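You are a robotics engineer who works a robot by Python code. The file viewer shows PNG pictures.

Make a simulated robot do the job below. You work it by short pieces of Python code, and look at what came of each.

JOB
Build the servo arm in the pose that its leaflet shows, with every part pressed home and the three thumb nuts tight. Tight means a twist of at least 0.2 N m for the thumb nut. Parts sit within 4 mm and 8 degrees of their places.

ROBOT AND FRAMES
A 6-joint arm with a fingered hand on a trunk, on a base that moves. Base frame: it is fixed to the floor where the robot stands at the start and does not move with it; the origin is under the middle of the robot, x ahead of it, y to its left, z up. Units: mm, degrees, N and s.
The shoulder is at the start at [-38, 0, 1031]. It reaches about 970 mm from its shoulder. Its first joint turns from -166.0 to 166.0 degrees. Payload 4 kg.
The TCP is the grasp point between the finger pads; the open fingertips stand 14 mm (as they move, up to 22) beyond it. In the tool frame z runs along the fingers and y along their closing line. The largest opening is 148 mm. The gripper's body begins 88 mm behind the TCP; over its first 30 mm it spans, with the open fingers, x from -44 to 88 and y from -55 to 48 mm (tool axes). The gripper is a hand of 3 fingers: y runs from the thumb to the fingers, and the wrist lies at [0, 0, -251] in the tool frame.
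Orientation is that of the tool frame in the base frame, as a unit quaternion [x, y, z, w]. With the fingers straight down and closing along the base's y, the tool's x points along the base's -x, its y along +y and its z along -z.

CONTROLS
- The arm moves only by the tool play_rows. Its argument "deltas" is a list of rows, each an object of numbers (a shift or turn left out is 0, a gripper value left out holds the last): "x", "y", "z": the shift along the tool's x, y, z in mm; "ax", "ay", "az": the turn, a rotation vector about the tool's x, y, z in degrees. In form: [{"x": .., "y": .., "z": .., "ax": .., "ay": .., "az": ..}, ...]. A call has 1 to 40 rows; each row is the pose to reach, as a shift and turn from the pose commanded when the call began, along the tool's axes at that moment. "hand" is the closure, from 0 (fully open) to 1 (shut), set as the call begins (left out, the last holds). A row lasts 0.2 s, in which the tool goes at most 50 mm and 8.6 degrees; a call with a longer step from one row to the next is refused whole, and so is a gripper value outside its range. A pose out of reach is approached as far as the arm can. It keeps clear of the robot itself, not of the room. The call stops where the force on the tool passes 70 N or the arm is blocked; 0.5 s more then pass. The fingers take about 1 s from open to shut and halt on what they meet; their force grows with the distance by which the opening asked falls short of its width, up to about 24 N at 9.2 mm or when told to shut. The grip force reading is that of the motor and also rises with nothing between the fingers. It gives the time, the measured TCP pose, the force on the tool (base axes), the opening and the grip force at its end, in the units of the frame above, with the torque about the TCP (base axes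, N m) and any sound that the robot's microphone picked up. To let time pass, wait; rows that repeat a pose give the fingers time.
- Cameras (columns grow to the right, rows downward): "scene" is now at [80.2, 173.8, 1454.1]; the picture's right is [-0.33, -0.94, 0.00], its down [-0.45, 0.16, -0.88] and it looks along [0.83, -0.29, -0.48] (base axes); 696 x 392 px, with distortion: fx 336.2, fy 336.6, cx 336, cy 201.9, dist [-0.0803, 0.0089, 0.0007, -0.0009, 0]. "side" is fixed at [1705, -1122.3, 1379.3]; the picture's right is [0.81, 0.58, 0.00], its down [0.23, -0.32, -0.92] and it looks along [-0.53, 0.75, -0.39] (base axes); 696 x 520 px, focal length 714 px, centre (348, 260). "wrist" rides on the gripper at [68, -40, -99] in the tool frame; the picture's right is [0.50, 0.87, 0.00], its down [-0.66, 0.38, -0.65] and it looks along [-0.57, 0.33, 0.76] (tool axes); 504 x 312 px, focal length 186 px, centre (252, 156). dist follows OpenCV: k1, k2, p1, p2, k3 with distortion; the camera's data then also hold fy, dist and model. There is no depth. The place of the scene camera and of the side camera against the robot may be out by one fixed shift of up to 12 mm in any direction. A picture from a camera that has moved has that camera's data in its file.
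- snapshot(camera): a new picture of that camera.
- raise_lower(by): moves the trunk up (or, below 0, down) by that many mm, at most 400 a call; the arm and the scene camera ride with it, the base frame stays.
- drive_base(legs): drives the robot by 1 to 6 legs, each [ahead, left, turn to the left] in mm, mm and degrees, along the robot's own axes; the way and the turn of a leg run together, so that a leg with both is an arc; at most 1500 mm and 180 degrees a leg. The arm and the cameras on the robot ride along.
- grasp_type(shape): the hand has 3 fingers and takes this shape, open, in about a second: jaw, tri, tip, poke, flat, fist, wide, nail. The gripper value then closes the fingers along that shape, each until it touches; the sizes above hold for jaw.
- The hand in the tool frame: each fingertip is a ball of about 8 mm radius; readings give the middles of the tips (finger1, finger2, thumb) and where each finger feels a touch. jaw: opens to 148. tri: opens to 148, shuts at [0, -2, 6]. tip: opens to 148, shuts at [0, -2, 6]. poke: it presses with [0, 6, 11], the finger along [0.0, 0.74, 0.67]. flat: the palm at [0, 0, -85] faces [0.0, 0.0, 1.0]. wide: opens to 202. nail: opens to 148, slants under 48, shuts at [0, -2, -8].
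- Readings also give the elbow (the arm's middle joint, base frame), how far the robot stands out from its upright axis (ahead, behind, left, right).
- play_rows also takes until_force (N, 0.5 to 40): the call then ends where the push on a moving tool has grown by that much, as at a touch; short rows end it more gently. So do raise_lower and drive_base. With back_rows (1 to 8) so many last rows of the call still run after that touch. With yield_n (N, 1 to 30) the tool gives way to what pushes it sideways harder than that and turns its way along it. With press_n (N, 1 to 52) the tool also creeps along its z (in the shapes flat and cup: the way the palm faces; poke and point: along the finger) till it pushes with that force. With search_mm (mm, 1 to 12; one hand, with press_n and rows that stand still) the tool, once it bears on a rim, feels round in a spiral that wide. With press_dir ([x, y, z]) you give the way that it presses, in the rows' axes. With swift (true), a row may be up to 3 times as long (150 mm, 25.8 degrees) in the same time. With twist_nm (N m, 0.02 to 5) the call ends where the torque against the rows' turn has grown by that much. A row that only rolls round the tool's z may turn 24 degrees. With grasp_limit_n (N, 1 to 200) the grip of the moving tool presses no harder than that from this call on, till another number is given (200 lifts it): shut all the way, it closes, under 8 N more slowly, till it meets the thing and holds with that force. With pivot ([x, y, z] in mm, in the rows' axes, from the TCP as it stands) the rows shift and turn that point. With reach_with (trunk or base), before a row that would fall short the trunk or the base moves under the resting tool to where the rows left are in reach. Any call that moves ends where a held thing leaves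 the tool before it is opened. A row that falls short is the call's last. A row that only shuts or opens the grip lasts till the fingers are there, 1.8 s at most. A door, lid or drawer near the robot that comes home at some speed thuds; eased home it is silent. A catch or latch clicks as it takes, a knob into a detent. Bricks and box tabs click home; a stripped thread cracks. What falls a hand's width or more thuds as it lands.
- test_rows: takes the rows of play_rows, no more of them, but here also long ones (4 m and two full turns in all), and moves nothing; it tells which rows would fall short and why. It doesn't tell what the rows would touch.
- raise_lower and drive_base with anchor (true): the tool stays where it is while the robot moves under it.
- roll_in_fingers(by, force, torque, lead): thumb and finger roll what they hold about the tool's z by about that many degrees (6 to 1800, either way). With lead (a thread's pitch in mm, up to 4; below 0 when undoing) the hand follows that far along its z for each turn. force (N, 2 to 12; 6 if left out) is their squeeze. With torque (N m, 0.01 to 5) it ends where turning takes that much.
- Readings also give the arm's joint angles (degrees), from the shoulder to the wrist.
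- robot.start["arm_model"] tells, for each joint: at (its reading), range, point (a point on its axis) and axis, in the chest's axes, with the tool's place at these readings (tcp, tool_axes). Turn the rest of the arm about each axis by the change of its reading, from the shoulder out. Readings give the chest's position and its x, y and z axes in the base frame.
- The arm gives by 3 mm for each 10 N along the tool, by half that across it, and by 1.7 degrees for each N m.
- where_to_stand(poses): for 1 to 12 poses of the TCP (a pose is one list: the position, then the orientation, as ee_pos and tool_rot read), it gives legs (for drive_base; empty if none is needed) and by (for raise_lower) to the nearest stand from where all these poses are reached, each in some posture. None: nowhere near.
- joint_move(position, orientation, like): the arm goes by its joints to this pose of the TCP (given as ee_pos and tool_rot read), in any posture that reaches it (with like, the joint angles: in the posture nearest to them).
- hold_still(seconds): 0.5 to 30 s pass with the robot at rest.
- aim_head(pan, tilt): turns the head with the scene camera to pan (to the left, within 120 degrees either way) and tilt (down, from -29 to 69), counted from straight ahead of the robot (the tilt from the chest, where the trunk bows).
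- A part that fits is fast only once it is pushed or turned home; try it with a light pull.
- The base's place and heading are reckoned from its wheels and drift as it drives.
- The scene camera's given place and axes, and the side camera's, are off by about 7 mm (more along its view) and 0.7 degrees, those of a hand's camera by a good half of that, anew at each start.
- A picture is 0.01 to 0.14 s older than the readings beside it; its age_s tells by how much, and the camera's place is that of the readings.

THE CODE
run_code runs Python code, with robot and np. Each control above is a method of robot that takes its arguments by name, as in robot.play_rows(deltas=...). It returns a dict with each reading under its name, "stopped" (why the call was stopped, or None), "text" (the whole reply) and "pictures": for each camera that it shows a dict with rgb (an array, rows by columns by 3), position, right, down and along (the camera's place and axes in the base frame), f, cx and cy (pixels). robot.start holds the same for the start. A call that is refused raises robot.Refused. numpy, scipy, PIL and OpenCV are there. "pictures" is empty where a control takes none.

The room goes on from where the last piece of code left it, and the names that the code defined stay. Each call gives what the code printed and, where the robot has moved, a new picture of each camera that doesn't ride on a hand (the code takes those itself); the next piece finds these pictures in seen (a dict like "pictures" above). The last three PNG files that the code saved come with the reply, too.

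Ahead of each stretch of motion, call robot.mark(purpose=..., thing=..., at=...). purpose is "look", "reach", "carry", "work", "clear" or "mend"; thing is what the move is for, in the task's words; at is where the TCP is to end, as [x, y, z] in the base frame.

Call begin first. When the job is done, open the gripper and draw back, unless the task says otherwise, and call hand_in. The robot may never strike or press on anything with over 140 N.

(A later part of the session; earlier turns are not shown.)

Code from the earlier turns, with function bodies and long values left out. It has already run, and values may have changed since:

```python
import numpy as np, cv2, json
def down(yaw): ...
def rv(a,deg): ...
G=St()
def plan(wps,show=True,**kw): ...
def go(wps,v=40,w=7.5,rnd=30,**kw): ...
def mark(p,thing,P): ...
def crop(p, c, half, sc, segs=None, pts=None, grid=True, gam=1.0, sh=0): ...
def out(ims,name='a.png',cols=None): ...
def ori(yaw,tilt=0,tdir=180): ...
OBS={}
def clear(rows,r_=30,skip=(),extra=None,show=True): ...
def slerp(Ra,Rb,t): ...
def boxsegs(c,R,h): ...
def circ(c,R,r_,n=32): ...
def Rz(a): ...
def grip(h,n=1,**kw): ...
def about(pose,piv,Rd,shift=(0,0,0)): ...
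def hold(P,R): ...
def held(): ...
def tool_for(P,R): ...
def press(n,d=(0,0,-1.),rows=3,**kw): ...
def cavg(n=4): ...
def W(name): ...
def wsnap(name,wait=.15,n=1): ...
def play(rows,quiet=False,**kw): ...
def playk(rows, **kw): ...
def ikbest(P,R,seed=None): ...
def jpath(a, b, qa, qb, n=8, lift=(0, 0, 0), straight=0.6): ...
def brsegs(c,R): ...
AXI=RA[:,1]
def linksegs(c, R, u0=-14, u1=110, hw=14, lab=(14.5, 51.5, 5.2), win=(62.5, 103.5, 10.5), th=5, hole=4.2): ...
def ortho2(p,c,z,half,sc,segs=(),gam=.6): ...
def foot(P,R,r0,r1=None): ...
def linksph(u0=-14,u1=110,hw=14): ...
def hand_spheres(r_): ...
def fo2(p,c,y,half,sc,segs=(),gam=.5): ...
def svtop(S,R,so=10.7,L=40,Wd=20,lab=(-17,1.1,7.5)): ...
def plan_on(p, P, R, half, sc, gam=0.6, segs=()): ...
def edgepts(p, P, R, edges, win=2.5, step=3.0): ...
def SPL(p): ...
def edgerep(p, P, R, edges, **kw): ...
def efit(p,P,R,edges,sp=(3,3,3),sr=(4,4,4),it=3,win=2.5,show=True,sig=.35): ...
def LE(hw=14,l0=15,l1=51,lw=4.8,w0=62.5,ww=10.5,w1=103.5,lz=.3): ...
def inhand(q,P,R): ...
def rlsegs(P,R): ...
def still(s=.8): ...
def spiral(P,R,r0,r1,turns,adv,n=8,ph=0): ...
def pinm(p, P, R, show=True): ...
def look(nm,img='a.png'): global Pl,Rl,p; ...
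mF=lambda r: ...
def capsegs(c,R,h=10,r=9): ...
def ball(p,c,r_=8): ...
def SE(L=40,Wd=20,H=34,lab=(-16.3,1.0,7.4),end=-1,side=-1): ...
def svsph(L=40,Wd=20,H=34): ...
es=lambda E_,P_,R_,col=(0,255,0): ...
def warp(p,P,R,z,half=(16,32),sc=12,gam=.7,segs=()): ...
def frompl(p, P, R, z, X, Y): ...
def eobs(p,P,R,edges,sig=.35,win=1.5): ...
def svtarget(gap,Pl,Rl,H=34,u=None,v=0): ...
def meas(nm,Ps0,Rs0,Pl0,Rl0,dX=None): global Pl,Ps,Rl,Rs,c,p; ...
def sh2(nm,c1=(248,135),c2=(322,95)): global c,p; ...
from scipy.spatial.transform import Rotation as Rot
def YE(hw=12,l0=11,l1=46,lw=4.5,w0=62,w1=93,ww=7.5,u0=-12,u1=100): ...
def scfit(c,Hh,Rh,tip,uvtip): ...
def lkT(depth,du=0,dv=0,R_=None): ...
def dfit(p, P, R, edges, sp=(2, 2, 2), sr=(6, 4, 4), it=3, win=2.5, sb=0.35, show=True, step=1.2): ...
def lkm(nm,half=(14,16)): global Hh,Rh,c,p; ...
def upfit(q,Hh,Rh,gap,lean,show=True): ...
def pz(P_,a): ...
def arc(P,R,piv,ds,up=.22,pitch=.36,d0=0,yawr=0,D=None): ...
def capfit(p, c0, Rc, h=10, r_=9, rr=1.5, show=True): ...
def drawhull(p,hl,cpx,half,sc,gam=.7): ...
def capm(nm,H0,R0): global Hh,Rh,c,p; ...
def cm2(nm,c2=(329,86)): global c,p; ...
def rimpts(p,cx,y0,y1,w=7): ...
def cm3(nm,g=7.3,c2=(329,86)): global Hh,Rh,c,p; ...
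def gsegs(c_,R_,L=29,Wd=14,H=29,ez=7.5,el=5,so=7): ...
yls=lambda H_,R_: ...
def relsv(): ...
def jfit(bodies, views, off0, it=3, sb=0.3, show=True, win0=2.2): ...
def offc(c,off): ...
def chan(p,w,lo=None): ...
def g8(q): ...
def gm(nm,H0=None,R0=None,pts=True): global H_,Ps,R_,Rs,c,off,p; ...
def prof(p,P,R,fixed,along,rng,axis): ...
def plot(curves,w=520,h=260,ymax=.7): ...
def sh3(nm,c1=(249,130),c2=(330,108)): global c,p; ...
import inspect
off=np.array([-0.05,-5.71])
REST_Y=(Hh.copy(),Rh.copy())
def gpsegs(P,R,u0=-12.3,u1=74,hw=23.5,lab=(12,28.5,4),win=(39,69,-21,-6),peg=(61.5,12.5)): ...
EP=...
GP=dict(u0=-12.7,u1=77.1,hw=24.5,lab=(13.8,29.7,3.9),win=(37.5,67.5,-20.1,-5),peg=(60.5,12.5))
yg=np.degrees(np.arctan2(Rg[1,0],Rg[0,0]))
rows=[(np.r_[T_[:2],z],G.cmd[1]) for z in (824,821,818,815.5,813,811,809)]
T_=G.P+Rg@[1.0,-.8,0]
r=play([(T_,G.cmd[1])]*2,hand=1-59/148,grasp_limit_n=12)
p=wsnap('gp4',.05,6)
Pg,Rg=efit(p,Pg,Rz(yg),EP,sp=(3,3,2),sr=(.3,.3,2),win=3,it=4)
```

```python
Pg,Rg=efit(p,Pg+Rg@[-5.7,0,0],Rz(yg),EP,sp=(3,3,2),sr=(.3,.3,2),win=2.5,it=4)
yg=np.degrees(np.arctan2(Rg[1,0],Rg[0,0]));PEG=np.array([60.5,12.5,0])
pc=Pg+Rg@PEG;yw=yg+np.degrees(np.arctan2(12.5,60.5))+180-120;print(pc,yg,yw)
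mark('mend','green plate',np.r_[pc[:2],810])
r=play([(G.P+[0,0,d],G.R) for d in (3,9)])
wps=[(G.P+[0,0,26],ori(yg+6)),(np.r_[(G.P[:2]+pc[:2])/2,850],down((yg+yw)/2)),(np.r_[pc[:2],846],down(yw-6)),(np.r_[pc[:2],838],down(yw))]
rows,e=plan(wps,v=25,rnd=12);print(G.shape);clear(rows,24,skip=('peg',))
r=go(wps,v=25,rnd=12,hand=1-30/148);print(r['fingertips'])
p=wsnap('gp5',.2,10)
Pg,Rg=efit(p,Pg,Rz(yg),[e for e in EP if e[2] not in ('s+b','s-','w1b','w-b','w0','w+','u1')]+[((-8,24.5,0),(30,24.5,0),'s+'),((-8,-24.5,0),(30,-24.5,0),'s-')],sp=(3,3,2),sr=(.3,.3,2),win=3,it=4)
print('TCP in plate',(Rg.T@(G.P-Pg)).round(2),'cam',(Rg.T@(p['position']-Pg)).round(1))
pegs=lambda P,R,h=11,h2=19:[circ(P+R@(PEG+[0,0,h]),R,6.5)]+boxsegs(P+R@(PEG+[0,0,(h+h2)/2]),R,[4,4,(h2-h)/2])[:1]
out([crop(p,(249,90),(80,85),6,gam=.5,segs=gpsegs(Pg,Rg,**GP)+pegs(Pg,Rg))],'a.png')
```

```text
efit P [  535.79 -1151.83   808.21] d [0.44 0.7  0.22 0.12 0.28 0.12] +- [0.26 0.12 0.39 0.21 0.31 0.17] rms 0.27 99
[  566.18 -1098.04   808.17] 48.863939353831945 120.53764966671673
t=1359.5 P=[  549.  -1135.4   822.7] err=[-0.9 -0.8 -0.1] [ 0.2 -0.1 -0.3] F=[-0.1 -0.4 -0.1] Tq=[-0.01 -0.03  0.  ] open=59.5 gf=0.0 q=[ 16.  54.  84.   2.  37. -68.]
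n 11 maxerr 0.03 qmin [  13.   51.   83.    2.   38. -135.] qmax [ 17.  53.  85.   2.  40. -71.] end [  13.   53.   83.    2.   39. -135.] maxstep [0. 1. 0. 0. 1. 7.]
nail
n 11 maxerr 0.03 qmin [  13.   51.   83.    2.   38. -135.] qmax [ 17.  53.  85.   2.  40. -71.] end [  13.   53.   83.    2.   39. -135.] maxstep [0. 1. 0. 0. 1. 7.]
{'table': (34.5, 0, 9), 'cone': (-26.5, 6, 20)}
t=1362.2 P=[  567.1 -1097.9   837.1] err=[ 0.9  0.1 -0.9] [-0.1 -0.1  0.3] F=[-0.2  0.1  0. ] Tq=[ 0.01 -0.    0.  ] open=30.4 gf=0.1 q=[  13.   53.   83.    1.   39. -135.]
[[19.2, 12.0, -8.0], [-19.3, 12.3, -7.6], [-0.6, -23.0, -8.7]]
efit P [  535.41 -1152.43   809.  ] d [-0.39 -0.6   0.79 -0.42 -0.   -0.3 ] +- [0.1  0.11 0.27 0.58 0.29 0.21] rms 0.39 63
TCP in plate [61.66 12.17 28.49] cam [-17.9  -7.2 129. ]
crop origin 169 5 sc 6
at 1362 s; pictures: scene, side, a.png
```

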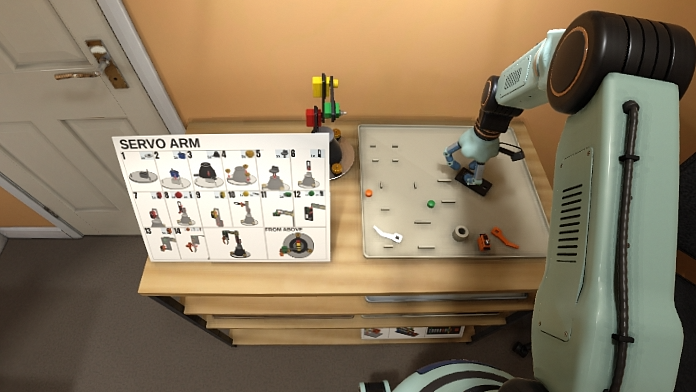

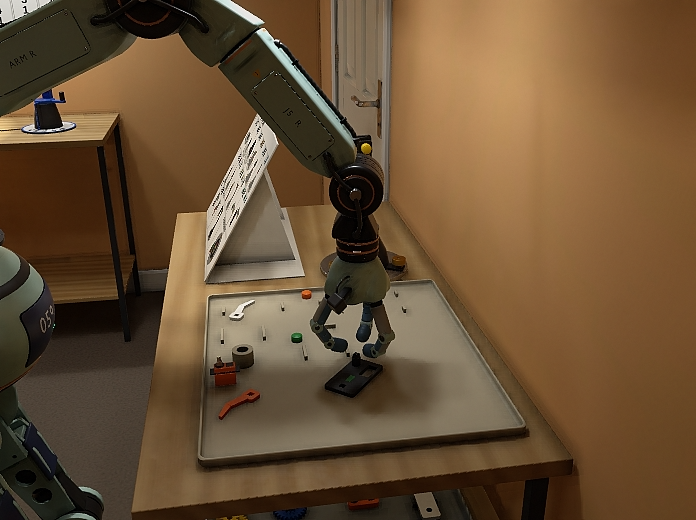

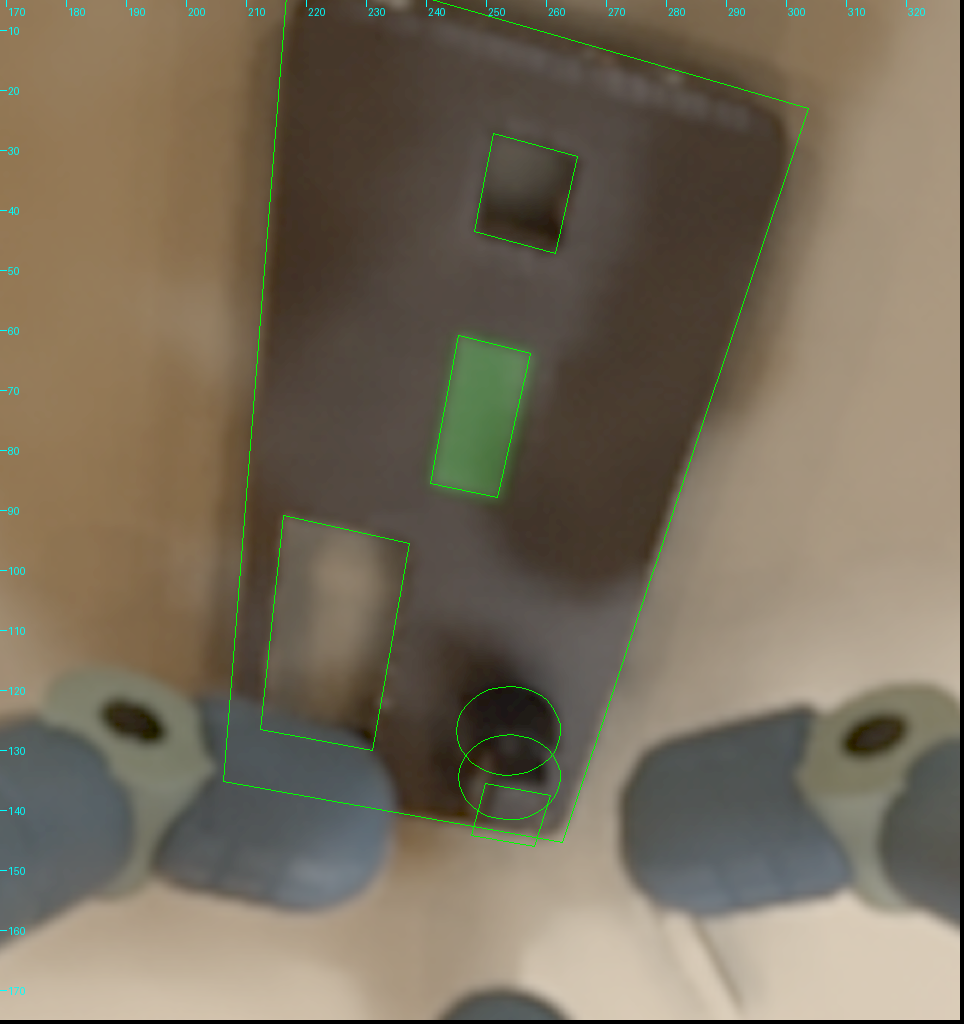

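```python
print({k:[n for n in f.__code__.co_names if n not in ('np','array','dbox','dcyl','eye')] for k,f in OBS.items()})
pgc=pc.copy();pc=np.array([654,-729.7,800.]);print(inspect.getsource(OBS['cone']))
p2=W('gp2');P2,R2=efit(p2,np.array([536.2,-1147.57,808.05]),Rz(48.8),EP,sp=(3,3,2),sr=(.3,.3,2),show=False)
PEG=np.array([61,11.8,0])
pegs=lambda P,R,h=10.5,h2=17:[circ(P+R@PEG,R,6),circ(P+R@(PEG+[0,0,h]),R,6)]+boxsegs(P+R@(PEG+[0,0,(h+h2)/2]),R,[4,4,(h2-h)/2])[:2]
out([crop(p,(253,132),(18,20),16,gam=.4),crop(p2,(314,167),(18,20),16,gam=.4),crop(p,(253,132),(18,20),16,gam=.4,segs=pegs(Pg,Rg)),crop(p2,(314,167),(18,20),16,gam=.4,segs=pegs(P2,R2))],'a.png',cols=2)
```

```text
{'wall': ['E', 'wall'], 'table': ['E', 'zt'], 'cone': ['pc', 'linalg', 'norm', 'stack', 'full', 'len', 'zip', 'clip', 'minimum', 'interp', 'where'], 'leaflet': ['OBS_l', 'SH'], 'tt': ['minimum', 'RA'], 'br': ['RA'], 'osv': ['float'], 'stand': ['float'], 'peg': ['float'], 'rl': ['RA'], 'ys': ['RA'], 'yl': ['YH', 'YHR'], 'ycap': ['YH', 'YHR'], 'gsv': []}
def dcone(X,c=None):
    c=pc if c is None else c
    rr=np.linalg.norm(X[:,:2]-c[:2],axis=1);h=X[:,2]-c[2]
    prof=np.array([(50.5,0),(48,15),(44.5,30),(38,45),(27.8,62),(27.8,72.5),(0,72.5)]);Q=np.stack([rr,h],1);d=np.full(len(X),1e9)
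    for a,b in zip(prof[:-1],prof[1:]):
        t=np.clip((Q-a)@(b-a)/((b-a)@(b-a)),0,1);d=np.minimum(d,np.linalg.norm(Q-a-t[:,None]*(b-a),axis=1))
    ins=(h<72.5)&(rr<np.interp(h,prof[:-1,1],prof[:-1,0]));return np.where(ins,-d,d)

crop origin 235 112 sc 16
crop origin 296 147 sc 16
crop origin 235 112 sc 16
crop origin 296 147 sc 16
at 1362 s; pictures: a.png
```

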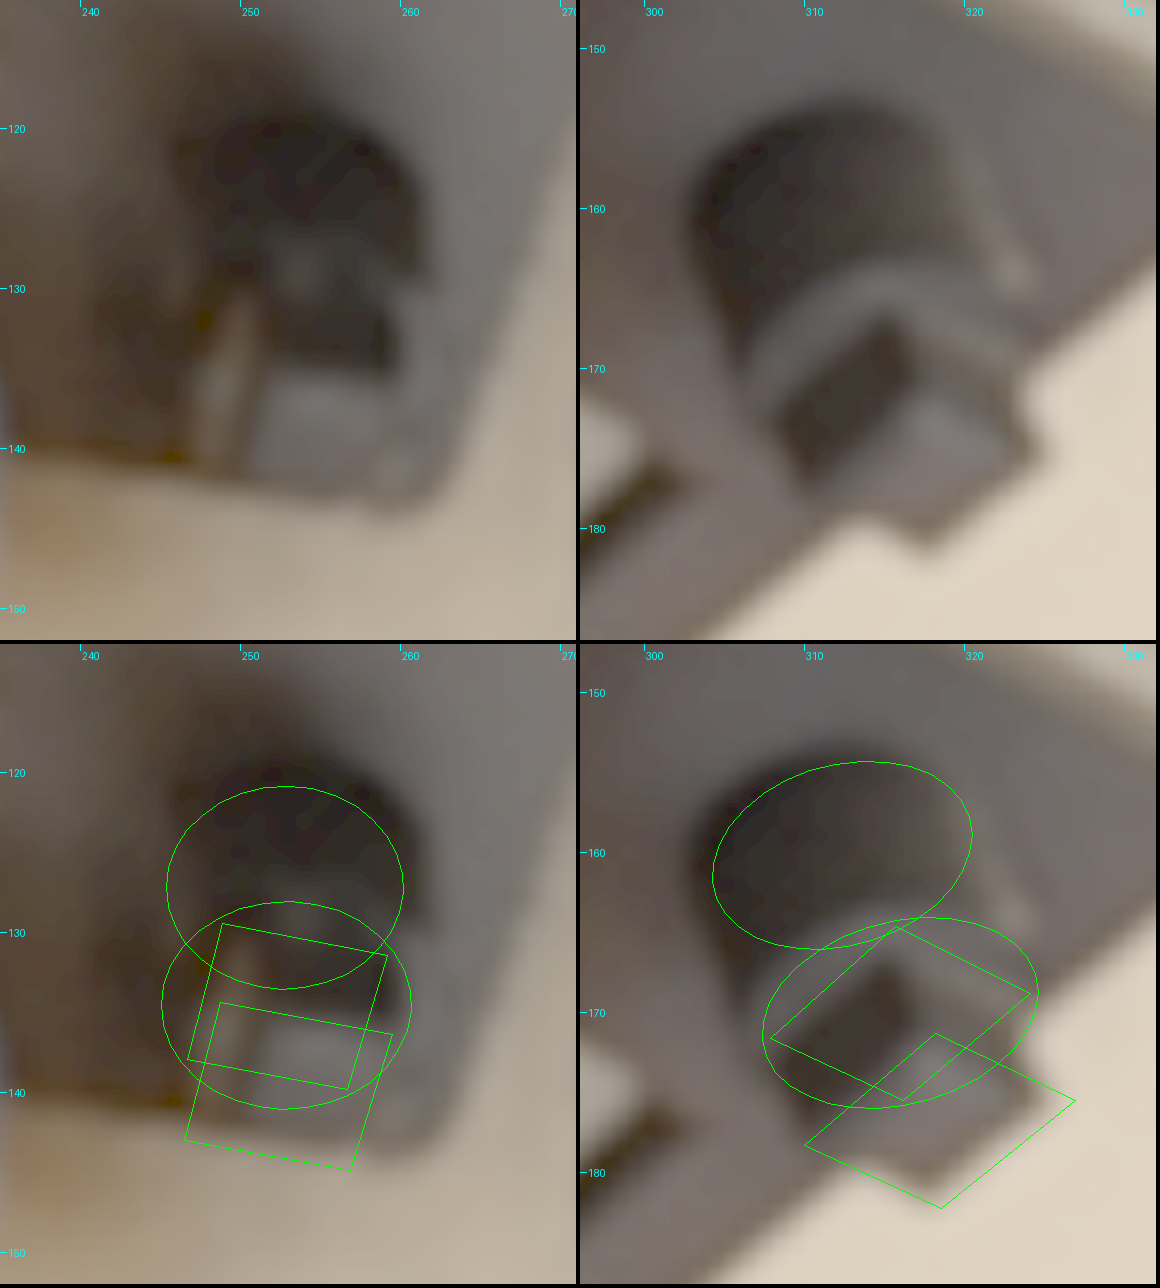

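```python
PEG=np.array([60.6,12.2,0]);pgc=Pg+Rg@PEG
mark('reach','green plate',np.r_[pgc[:2],809.5])
rows=[(np.r_[pgc[:2],z],G.cmd[1]) for z in (832,827,822,818,814.5,811.5,809,807)]
r=play(rows,hand=1-22/148,until_force=2.3);print(r['fingertips'],r.get('touch'))
p=wsnap('gp6',.1,6)
EPH=[((15.5,3.9,.5),(28,3.9,.5),'lab+'),((15.5,-3.9,.5),(28,-3.9,.5),'lab-'),((13.8,-2.5,.5),(13.8,2.5,.5),'lab0'),((29.7,-2.5,.5),(29.7,2.5,.5),'lab1'),((-8,24.5,0),(30,24.5,0),'s+'),((-8,-24.5,0),(30,-24.5,0),'s-'),((37.5,-17,0),(37.5,-8,0),'w0')]
Pg,Rg=efit(p,Pg,Rz(yg),EPH,sp=(3,3,2),sr=(.3,.3,2),win=3,it=4)
print('TCP in plate',(Rg.T@(G.P-Pg)).round(2),'tips',[(Rg.T@(G.P+G.R@np.array(t)-Pg)).round(1) for t in r['fingertips']])
out([crop(p,(252,95),(80,95),5,gam=.5,segs=gpsegs(Pg,Rg,**GP)+pegs(Pg,Rg))],'a.png')
```

```text
t=1364.5 P=[  566.9 -1099.1   809.6] err=[0. 0. 0.] [0. 0. 0.] F=[ 0.4 -0.9  1.3] Tq=[-0.04 -0.01  0.01] open=22.5 gf=0.0 q=[  13.   56.   82.    1.   37. -135.] | touch: [-, -, [0.6, -13.7, -0.3]] | stopped in row 8: the force on the tool changed by as much as was asked; the commanded pose now lies on the row's line, as far along as the tool got
[[17.2, 9.0, -8.1], [-16.2, 9.1, -8.2], [-0.4, -18.7, -8.3]] [None, None, [0.6, -13.7, -0.3]]
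efit P [  535.74 -1151.96   809.02] d [ 0.33  0.46  0.02 -0.28  0.2  -0.33] +- [0.09 0.09 0.16 0.39 0.32 0.14] rms 0.41 80
TCP in plate [60.19 11.65  0.95] tips [array([46.6, 25.5,  9. ]), array([78.4, 15.3,  9.2]), array([54.8, -6.2,  9.3])]
crop origin 172 0 sc 5
at 1364 s; pictures: scene, side, a.png
```

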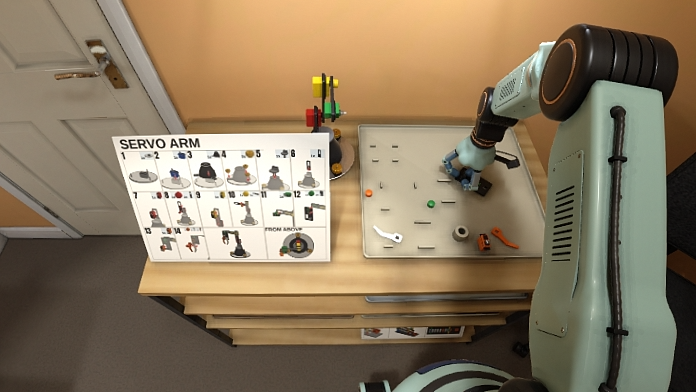

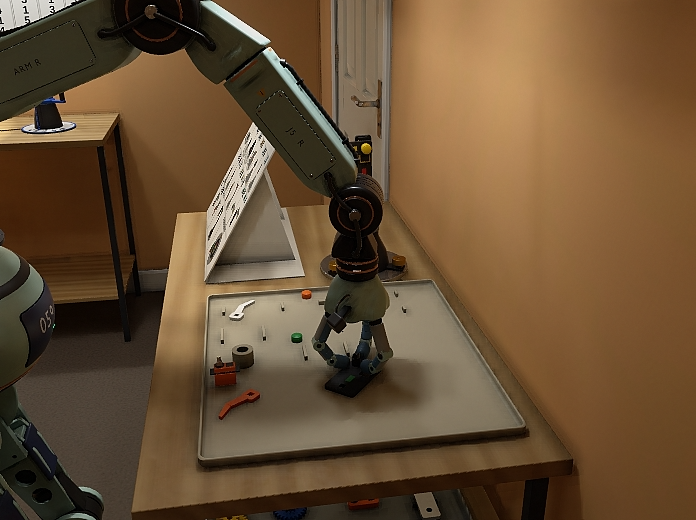

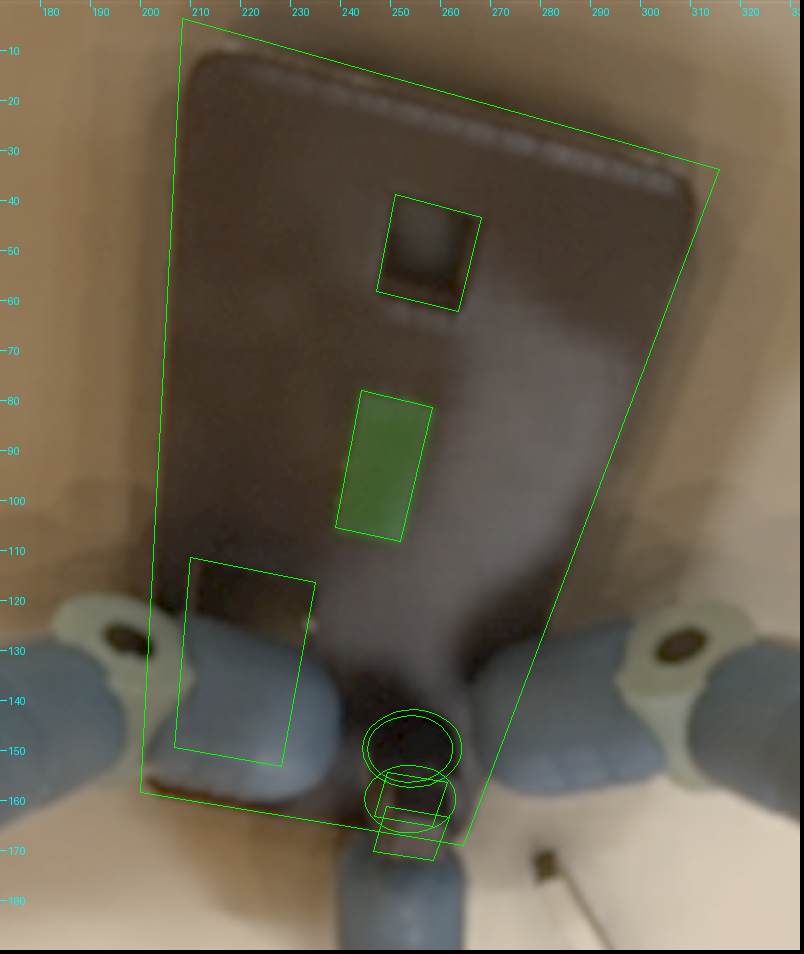

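```python
r=grip(1,2,grasp_limit_n=9);print(r.get('touch'))
mark('carry','green plate',[574,-775,989])
P0=G.cmd[0].copy()
r=play([(P0+[0,0,d],G.cmd[1]) for d in (3,8,15)]);print(r['fingertips'],r.get('touch'))
p=wsnap('gp7',.05,6)
EPH=EPH+[((-12.5,-20,0),(-12.5,20,0),'u0'),((30,24.5,0),(42,24.5,0),'s+'),((30,-24.5,0),(42,-24.5,0),'s-')]
Pg,Rg=efit(p,Pg+[0,0,15],Rg,EPH,sp=(3,3,3),sr=(5,5,4),win=4,it=5)
def inh():
    hold(Pg,Rg);print('peg base in hand',(G.hP+G.hR@PEG).round(2),'hole',G.hP.round(2),'normal',np.degrees(G.hR[:2,2]).round(1),'u dir',np.degrees(np.arctan2(G.hR[1,0],G.hR[0,0])).round(1))
inh()
out([crop(p,(252,95),(80,95),5,gam=.5,segs=gpsegs(Pg,Rg,**GP)+pegs(Pg,Rg))],'a.png')
```

```text
t=1365.5 P=[  566.7 -1098.9   809.4] err=[-0.2  0.2 -0.2] [ 0.1  0.1 -0. ] F=[-0.6 -0.3  0.5] Tq=[ 0.03 -0.01  0.04] open=10.6 gf=6.3 q=[  13.   56.   82.    2.   37. -135.] | mean force: [-0.12, -0.42, 1.26] | touch: [[8.1, 3.0, -6.8], [-4.7, 3.5, -9.1], [0.9, -7.4, -8.8]]
  tips [[12.9, 7.4, -8.7], [-10.2, 5.5, -8.7], [-0.2, -13.3, -8.0]]
[[8.1, 3.0, -6.8], [-4.7, 3.5, -9.1], [0.9, -7.4, -8.8]]
t=1366.6 P=[  566.5 -1099.4   824.3] err=[-0.2 -0.3 -0.2] [ 0.1  0.  -0. ] F=[-0.4 -0.1 -0.3] Tq=[0.03 0.01 0.03] open=10.1 gf=8.8 q=[  13.   55.   83.    2.   38. -135.] | touch: [[7.0, 3.2, -8.5], [-5.4, 3.1, -7.8], [1.2, -7.3, -9.2]]
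[[10.0, 7.3, -9.0], [-10.2, 5.5, -8.7], [0.3, -12.3, -9.7]] [[7.0, 3.2, -8.5], [-5.4, 3.1, -7.8], [1.2, -7.3, -9.2]]
efit P [  536.89 -1151.41   822.97] d [ 1.15  0.55 -1.05 -0.95  1.16  0.09] +- [0.06 0.06 0.21 0.62 0.59 0.11] rms 0.44 114
peg base in hand [-1.83  0.61  3.21] hole [ 51.98 -29.76   1.44] normal [-1.7  0.3] u dir 161.9
crop origin 172 0 sc 5
at 1367 s; pictures: scene, side, a.png
```

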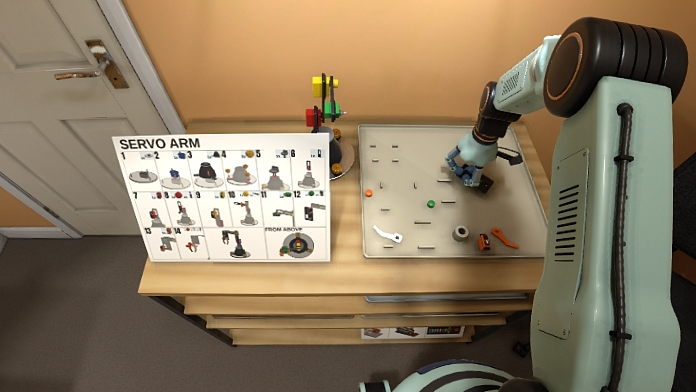

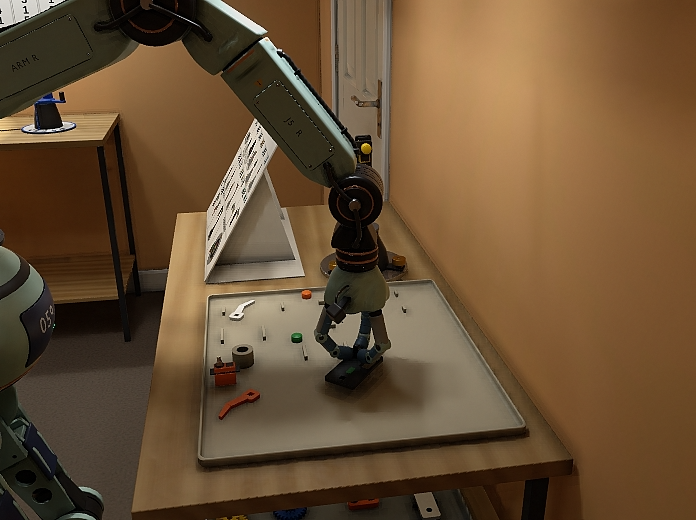

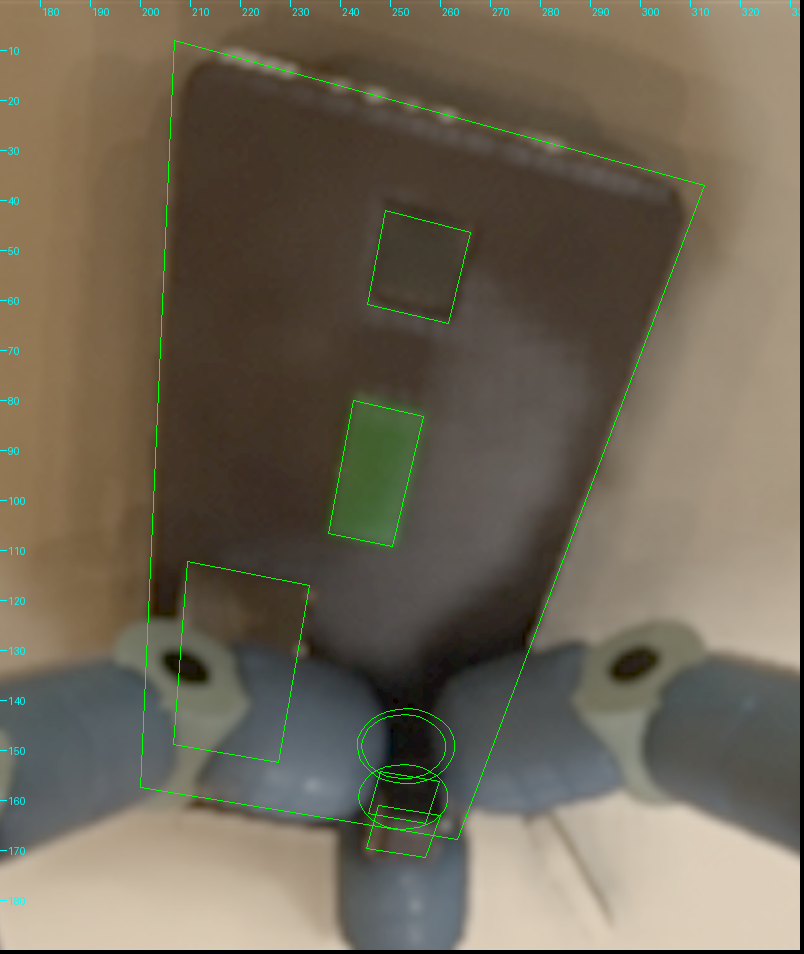

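```python
Hh,Rh=REST_Y
LP=np.array([[0,-1,0],[1,0,0],[0,0,1.]])   # plate axes in the link frame
G.hR=rv([0,0,1],0)@np.array([[np.cos(np.radians(161.9)),np.sin(np.radians(161.9)),0],[np.sin(np.radians(161.9)),-np.cos(np.radians(161.9)),0],[0,0,-1.]]);G.hP=np.array([52,-29.8,1.])
tgt=tool_for(Hh+Rh@[86.5,0,44],Rh@LP);print(tgt[0].round(1),tgt[1].round(2))
pre=(tgt[0]-AXI*45+[0,0,-5],tgt[1])
up=(G.P+[0,5,35],G.cmd[1])
qa=ikbest(*up);qb=ikbest(*pre);print(qa.round(),qb.round())
wps=[up]+jpath(up,pre,qa,qb,8,lift=(0,0,15))+[tgt]
gpsph=lambda:np.array([list(G.hP+G.hR@[u,v,-2.5])+[4] for u in np.linspace(-9,74,8) for v in (-21,0,21)])
rows,e=plan(wps,v=36);clear(rows,13,skip=('peg',),extra=gpsph())
```

```text
[ 576.9 -801.1  991.6] [[ 0.27  0.96 -0.01]
 [ 0.    0.01  1.  ]
 [ 0.96 -0.27  0.  ]]
[  12.   51.    0.   84.    1.   41. -135.] [ 12.  67.   0.  74.  80.  98. -40.]
n 25 maxerr 0.01 qmin [   8.   51.   70.    1.   40. -135.] qmax [ 14.  67.  83.  83.  98. -41.] end [  8.  65.  77.  83.  96. -41.] maxstep [2. 1. 2. 5. 4. 5.]
n 25 maxerr 0.01 qmin [   8.   51.   70.    1.   40. -135.] qmax [ 14.  67.  83.  83.  98. -41.] end [  8.  65.  77.  83.  96. -41.] maxstep [2. 1. 2. 5. 4. 5.]
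{'table': (33.4, 0, 62), 'leaflet': (55.9, 24, 39), 'yl': (37.6, 24, 47), 'gsv': (9.0, 24, 43)}
at 1367 s; pictures: none, as the robot has not moved
```

```python
r=go(wps,v=36);print(r['fingertips'],r.get('touch'))
p=wsnap('gp8',.2,10);c=cavg(8)
Pg,Rg=held()
out([crop(p,(252,90),(110,90),5,gam=.55,segs=gpsegs(Pg,Rg,**GP)+[yls(Hh,Rh)[0],yls(Hh,Rh)[2]]+gsegs(Hh+Rh@[79.6,0,9.3],Rh)[-1:])],'a.png')
out([crop(offc(c,off),(345,122),(30,36),12,gam=.8)],'b.png')
```

```text
t=1372.0 P=[ 574.4 -801.5  992.3] err=[-2.6 -0.4  0.7] [ 0.3 -0.3  0.5] F=[-0.6  0.4 -0.7] Tq=[ 0.02 -0.01  0.01] open=10.0 gf=9.0 q=[  8.  65.  76.  82.  96. -41.] | touch: [[7.0, 3.3, -8.1], [-5.5, 3.0, -8.1], [1.3, -7.1, -8.8]]
[[11.1, 5.5, -9.1], [-9.8, 5.1, -8.7], [0.3, -12.3, -9.7]] [[7.0, 3.3, -8.1], [-5.5, 3.0, -8.1], [1.3, -7.1, -8.8]]
crop origin 142 0 sc 5
crop origin 315 86 sc 12
at 1372 s; pictures: scene, side, a.png, b.png
```

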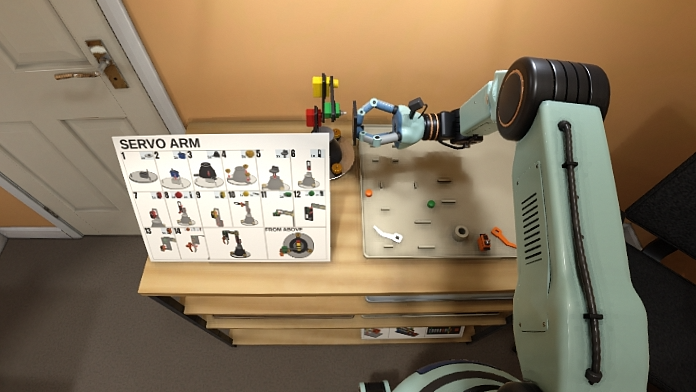

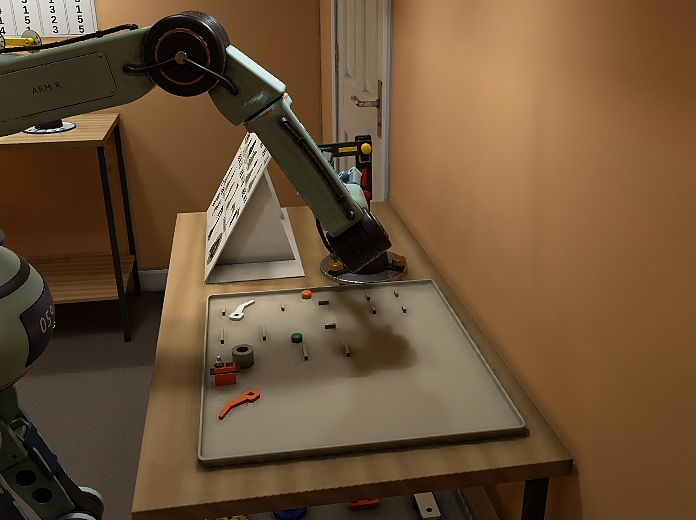

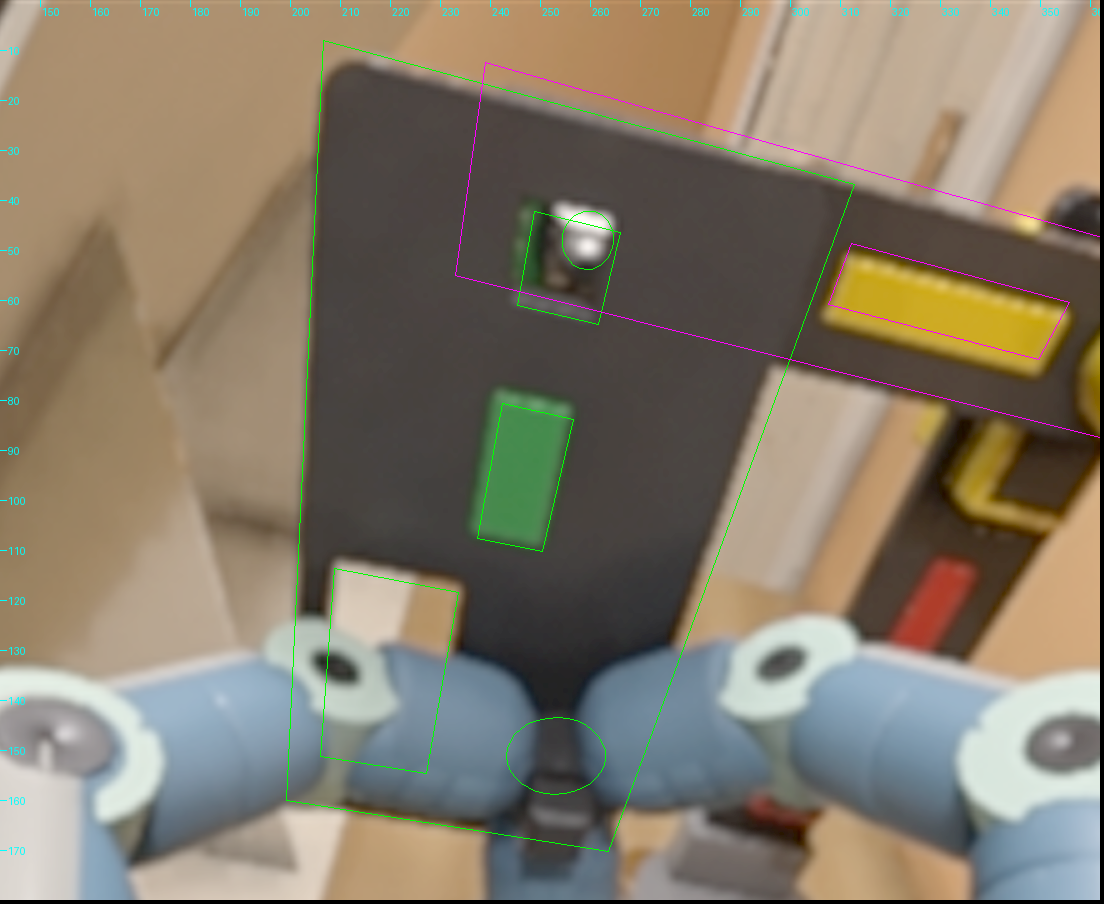

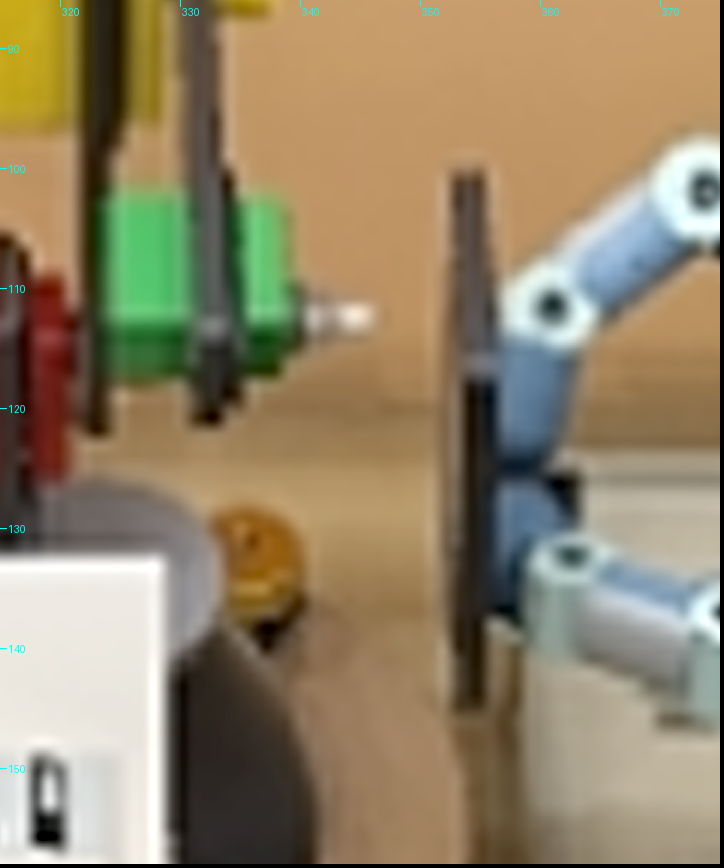

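```python
EPF=[((15.5,3.9,.5),(28,3.9,.5),'lab+'),((15.5,-3.9,.5),(28,-3.9,.5),'lab-'),((13.8,-2.5,.5),(13.8,2.5,.5),'lab0'),((29.7,-2.5,.5),(29.7,2.5,.5),'lab1'),((16,24.5,0),(36,24.5,0),'s+'),((-8,-24.5,0),(36,-24.5,0),'s-'),((37.5,-18,0),(37.5,-7,0),'w0'),((-12.3,-20,-5),(-12.3,20,-5),'u0b'),((39,-5,-5),(46,-5,-5),'w+b')]
ELR=[((17.5,3.95,.6),(45,3.95,.6),'lab+'),((17.5,-3.95,.6),(45,-3.95,.6),'lab-'),((15.5,-2.8,.6),(15.5,2.8,.6),'lab0'),((49.2,-2.8,.6),(49.2,2.8,.6),'lab1'),((24,12.3,0),(48,12.3,0),'s+'),((28,-12.3,-5),(50,-12.3,-5),'s-b')]
Pg,Rg=held();Pg,Rg=efit(p,Pg+Rg@[-.8,0,0],Rg,EPF,sp=(2,2,2),sr=(4,4,3),win=3,it=4);inh()
Pg,Rg=dfit(p,Pg,Rg,EPF,sp=(1,1,1),sr=(3,3,2));inh()
Hh,Rh=efit(p,REST_Y[0]+[0,0,-1.5],REST_Y[1],ELR,sp=(2,1,2),sr=(.7,1.5,1),win=3,it=4)
def relp():
    print('hole in link',(Rh.T@(Pg-Hh)-[86.5,0,16.3]).round(2),'rot(link axes)',np.degrees(Rot.from_matrix(Rh.T@Rg@LP.T).as_rotvec()).round(1))
relp()
shaft=lambda H,R,u=86.5,v=0:[(circ(H+R@[u,v,23.8],R,2.6),(255,0,0)),(boxsegs(H+R@[u,v,14],R,[3.9,3.9,2.3])[0],(255,0,255))]
holes=lambda P,R:[boxsegs(P+R@[0,0,-2.5],R,[4.2,4.2,2.5])[0],(boxsegs(P+R@[0,0,-2.5],R,[4.2,4.2,2.5])[1],(0,160,255))]
gpbox=lambda P,R:boxsegs(P+R@[32.3,0,-2.5],R,[44.8,24.5,2.5])
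out([crop(p,(255,51),(16,18),20,gam=.55),crop(p,(255,51),(16,18),20,gam=.55,segs=holes(Pg,Rg)+shaft(Hh,Rh))],'a.png')
out([crop(offc(c,off),(345,122),(22,28),16,gam=.8,segs=gpbox(Pg,Rg)+[yls(Hh,Rh)[0]]+shaft(Hh,Rh))],'b.png')
```

```text
efit P [ 558.48 -797.69 1050.03] d [-1.06  3.37 -1.15 -2.93 -1.01 -1.57] +- [0.08 0.4  0.06 0.83 0.14 0.63] rms 0.37 103
peg base in hand [-1.86  0.55  0.88] hole [ 51.36 -30.71   4.38] normal [ 2.4 -2.3] u dir 161.0
dfit d [ 0.04  0.28  0.14 -0.45  1.19 -0.26] +- [0.2  0.13 0.43 0.95 0.48 0.07] rms 0.3 {'lab+': (0.0, 18), 'lab-': (0.32, 18), 'lab0': (-0.85, 8), 'lab1': (-0.2, 7), 's+': (-0.14, 27), 's-': (0.54, 73), 'u0b': (0.32, 70), 'w+b': (-0.21, 8), 'w0': (0.14, 16)}
peg base in hand [-1.98  0.63  2.09] hole [ 51.42 -30.44   4.23] normal [ 1.4 -1.5] u dir 161.2
efit P [ 648.95 -755.12 1051.85] d [ 0.36  0.45  0.16 -1.83 -0.39 -0.15] +- [0.25 0.51 0.16 1.05 0.27 0.69] rms 0.18 52
hole in link [ 3.95 -0.96 25.9 ] rot(link axes) [-0.3  0.4  0.7]
crop origin 239 33 sc 20
crop origin 239 33 sc 20
crop origin 323 94 sc 16
at 1372 s; pictures: a.png, b.png
```

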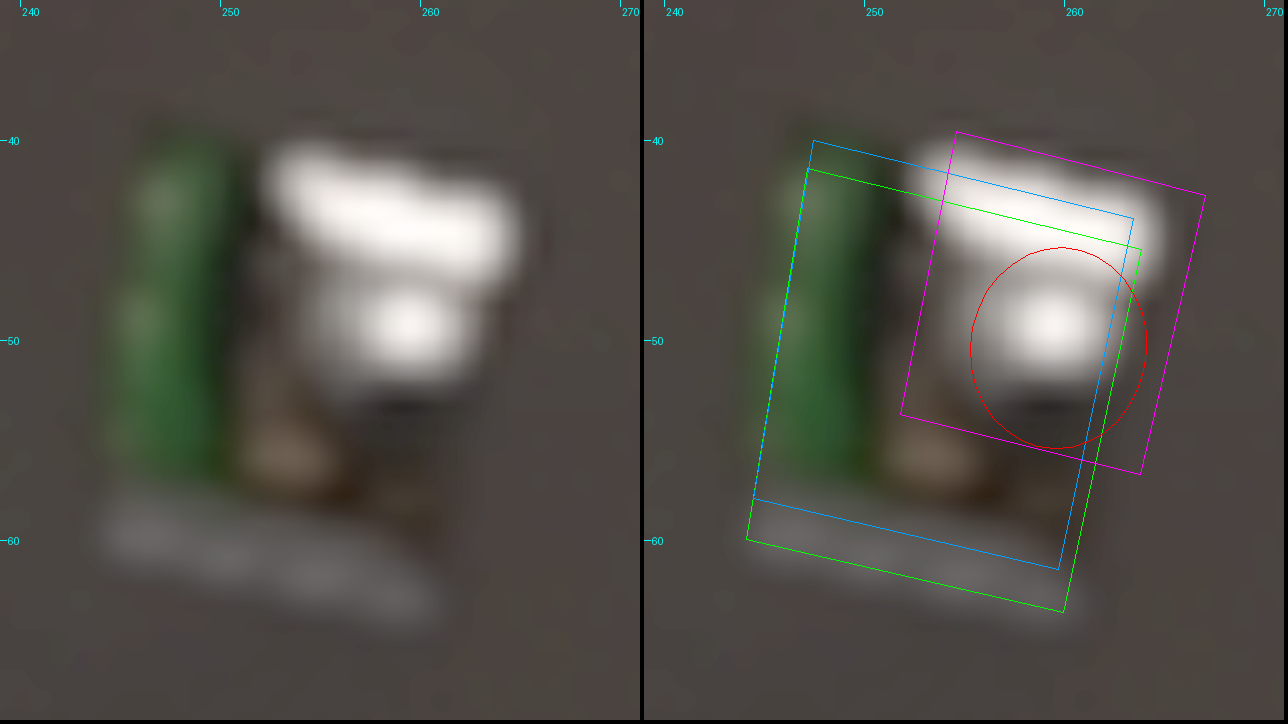

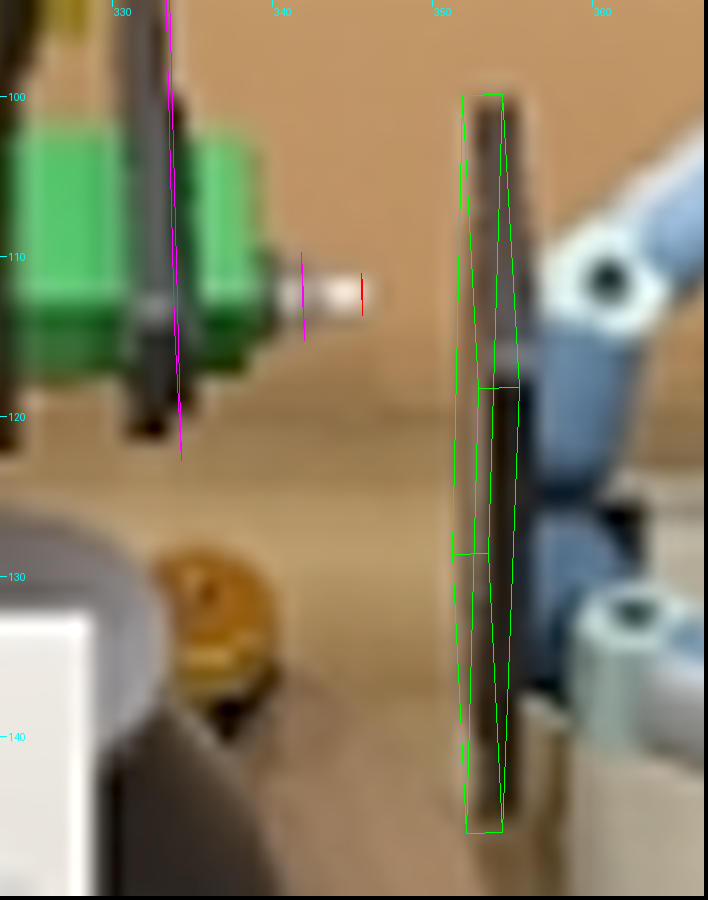

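```python
def nudge(dl,n=3,rot=None,**kw):
    # dl: shift of the held part in link axes (x left, y down, z front)
    P0,R0=G.cmd;P1,R1=about((P0,R0),Pg,np.eye(3) if rot is None else Rot.from_rotvec(np.radians(Rh@np.array(rot,float))).as_matrix(),REST_Y[1]@np.array(dl,float))
    return playk([(P0+(P1-P0)*t,slerp(R0,R1,t)) for t in np.linspace(0,1,n+1)[1:]],**kw)
def pm(nm,dH=(0,0,0)):
    global p,c,Pg,Rg,Hh,Rh
    p=wsnap(nm,.15,8);c=cavg(6)
    Pg,Rg=held();Pg,Rg=efit(p,Pg,Rg,EPF,sp=(1,1,1),sr=(1.5,1.5,1.5),win=2.5,it=3,show=False);Pg,Rg=dfit(p,Pg,Rg,EPF,sp=(1,1,.7),sr=(1,1,1),show=False);inh()
    Hh,Rh=efit(p,Hh+dH,REST_Y[1],[e for e in ELR if e[2]!='lab1' or (Rh.T@(Pg-Hh))[2]>0],sp=(2,2,2),sr=(.5,1.5,1),win=3,it=4);relp()
    out([crop(p,(255,51),(16,18),14,gam=.55),crop(p,(255,51),(16,18),14,gam=.55,segs=holes(Pg,Rg)+shaft(Hh,Rh)),crop(offc(c,off),(335,120),(16,25),12,gam=.8),crop(p,(290,70),(90,55),5,gam=.55,segs=gpsegs(Pg,Rg,**GP)[:3]+[yls(Hh,Rh)[0],yls(Hh,Rh)[2]])],'a.png',cols=3)
r=nudge([-3.6,1.0,-6],2,rot=[0,0,-.5]);r=nudge([0,0,-8],3)
pm('gp9')
```

```text
t=1372.9 P=[ 577.6 -794.5  990.7] err=[ 0.1  1.  -0.6] [ 0.   0.2 -0.1] F=[-0.4  0.4 -0.5] Tq=[-0.06 -0.01  0.05] open=10.0 gf=9.3 q=[  7.  66.  76.  83.  96. -40.] | touch: [[6.9, 2.2, -8.9], [-5.0, 2.8, -8.7], [1.2, -7.4, -8.7]]
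t=1373.7 P=[ 578.3 -786.5  993.1] err=[0.9 0.9 1.8] [-0.   0.1 -0.3] F=[-0.8  0.7 -0.1] Tq=[ 0.01 -0.02 -0.03] open=10.0 gf=8.8 q=[  6.  66.  76.  84.  95. -40.] | touch: [[6.1, 3.0, -8.8], [-5.2, 3.1, -9.1], [0.9, -7.5, -7.8]]
peg base in hand [-1.91  0.69  1.81] hole [ 51.07 -31.1    3.81] normal [ 1.4 -1.4] u dir 160.4
efit P [ 649.77 -754.25 1053.1 ] d [ 0.81  0.87  1.25 -1.51 -0.35 -0.24] +- [0.21 0.44 0.15 0.88 0.24 0.61] rms 0.19 57
hole in link [ 0.83 -0.91 12.26] rot(link axes) [-0.1  0.5  0.9]
crop origin 239 33 sc 14
crop origin 239 33 sc 14
crop origin 319 95 sc 12
crop origin 200 15 sc 5
at 1374 s; pictures: scene, side, a.png
```

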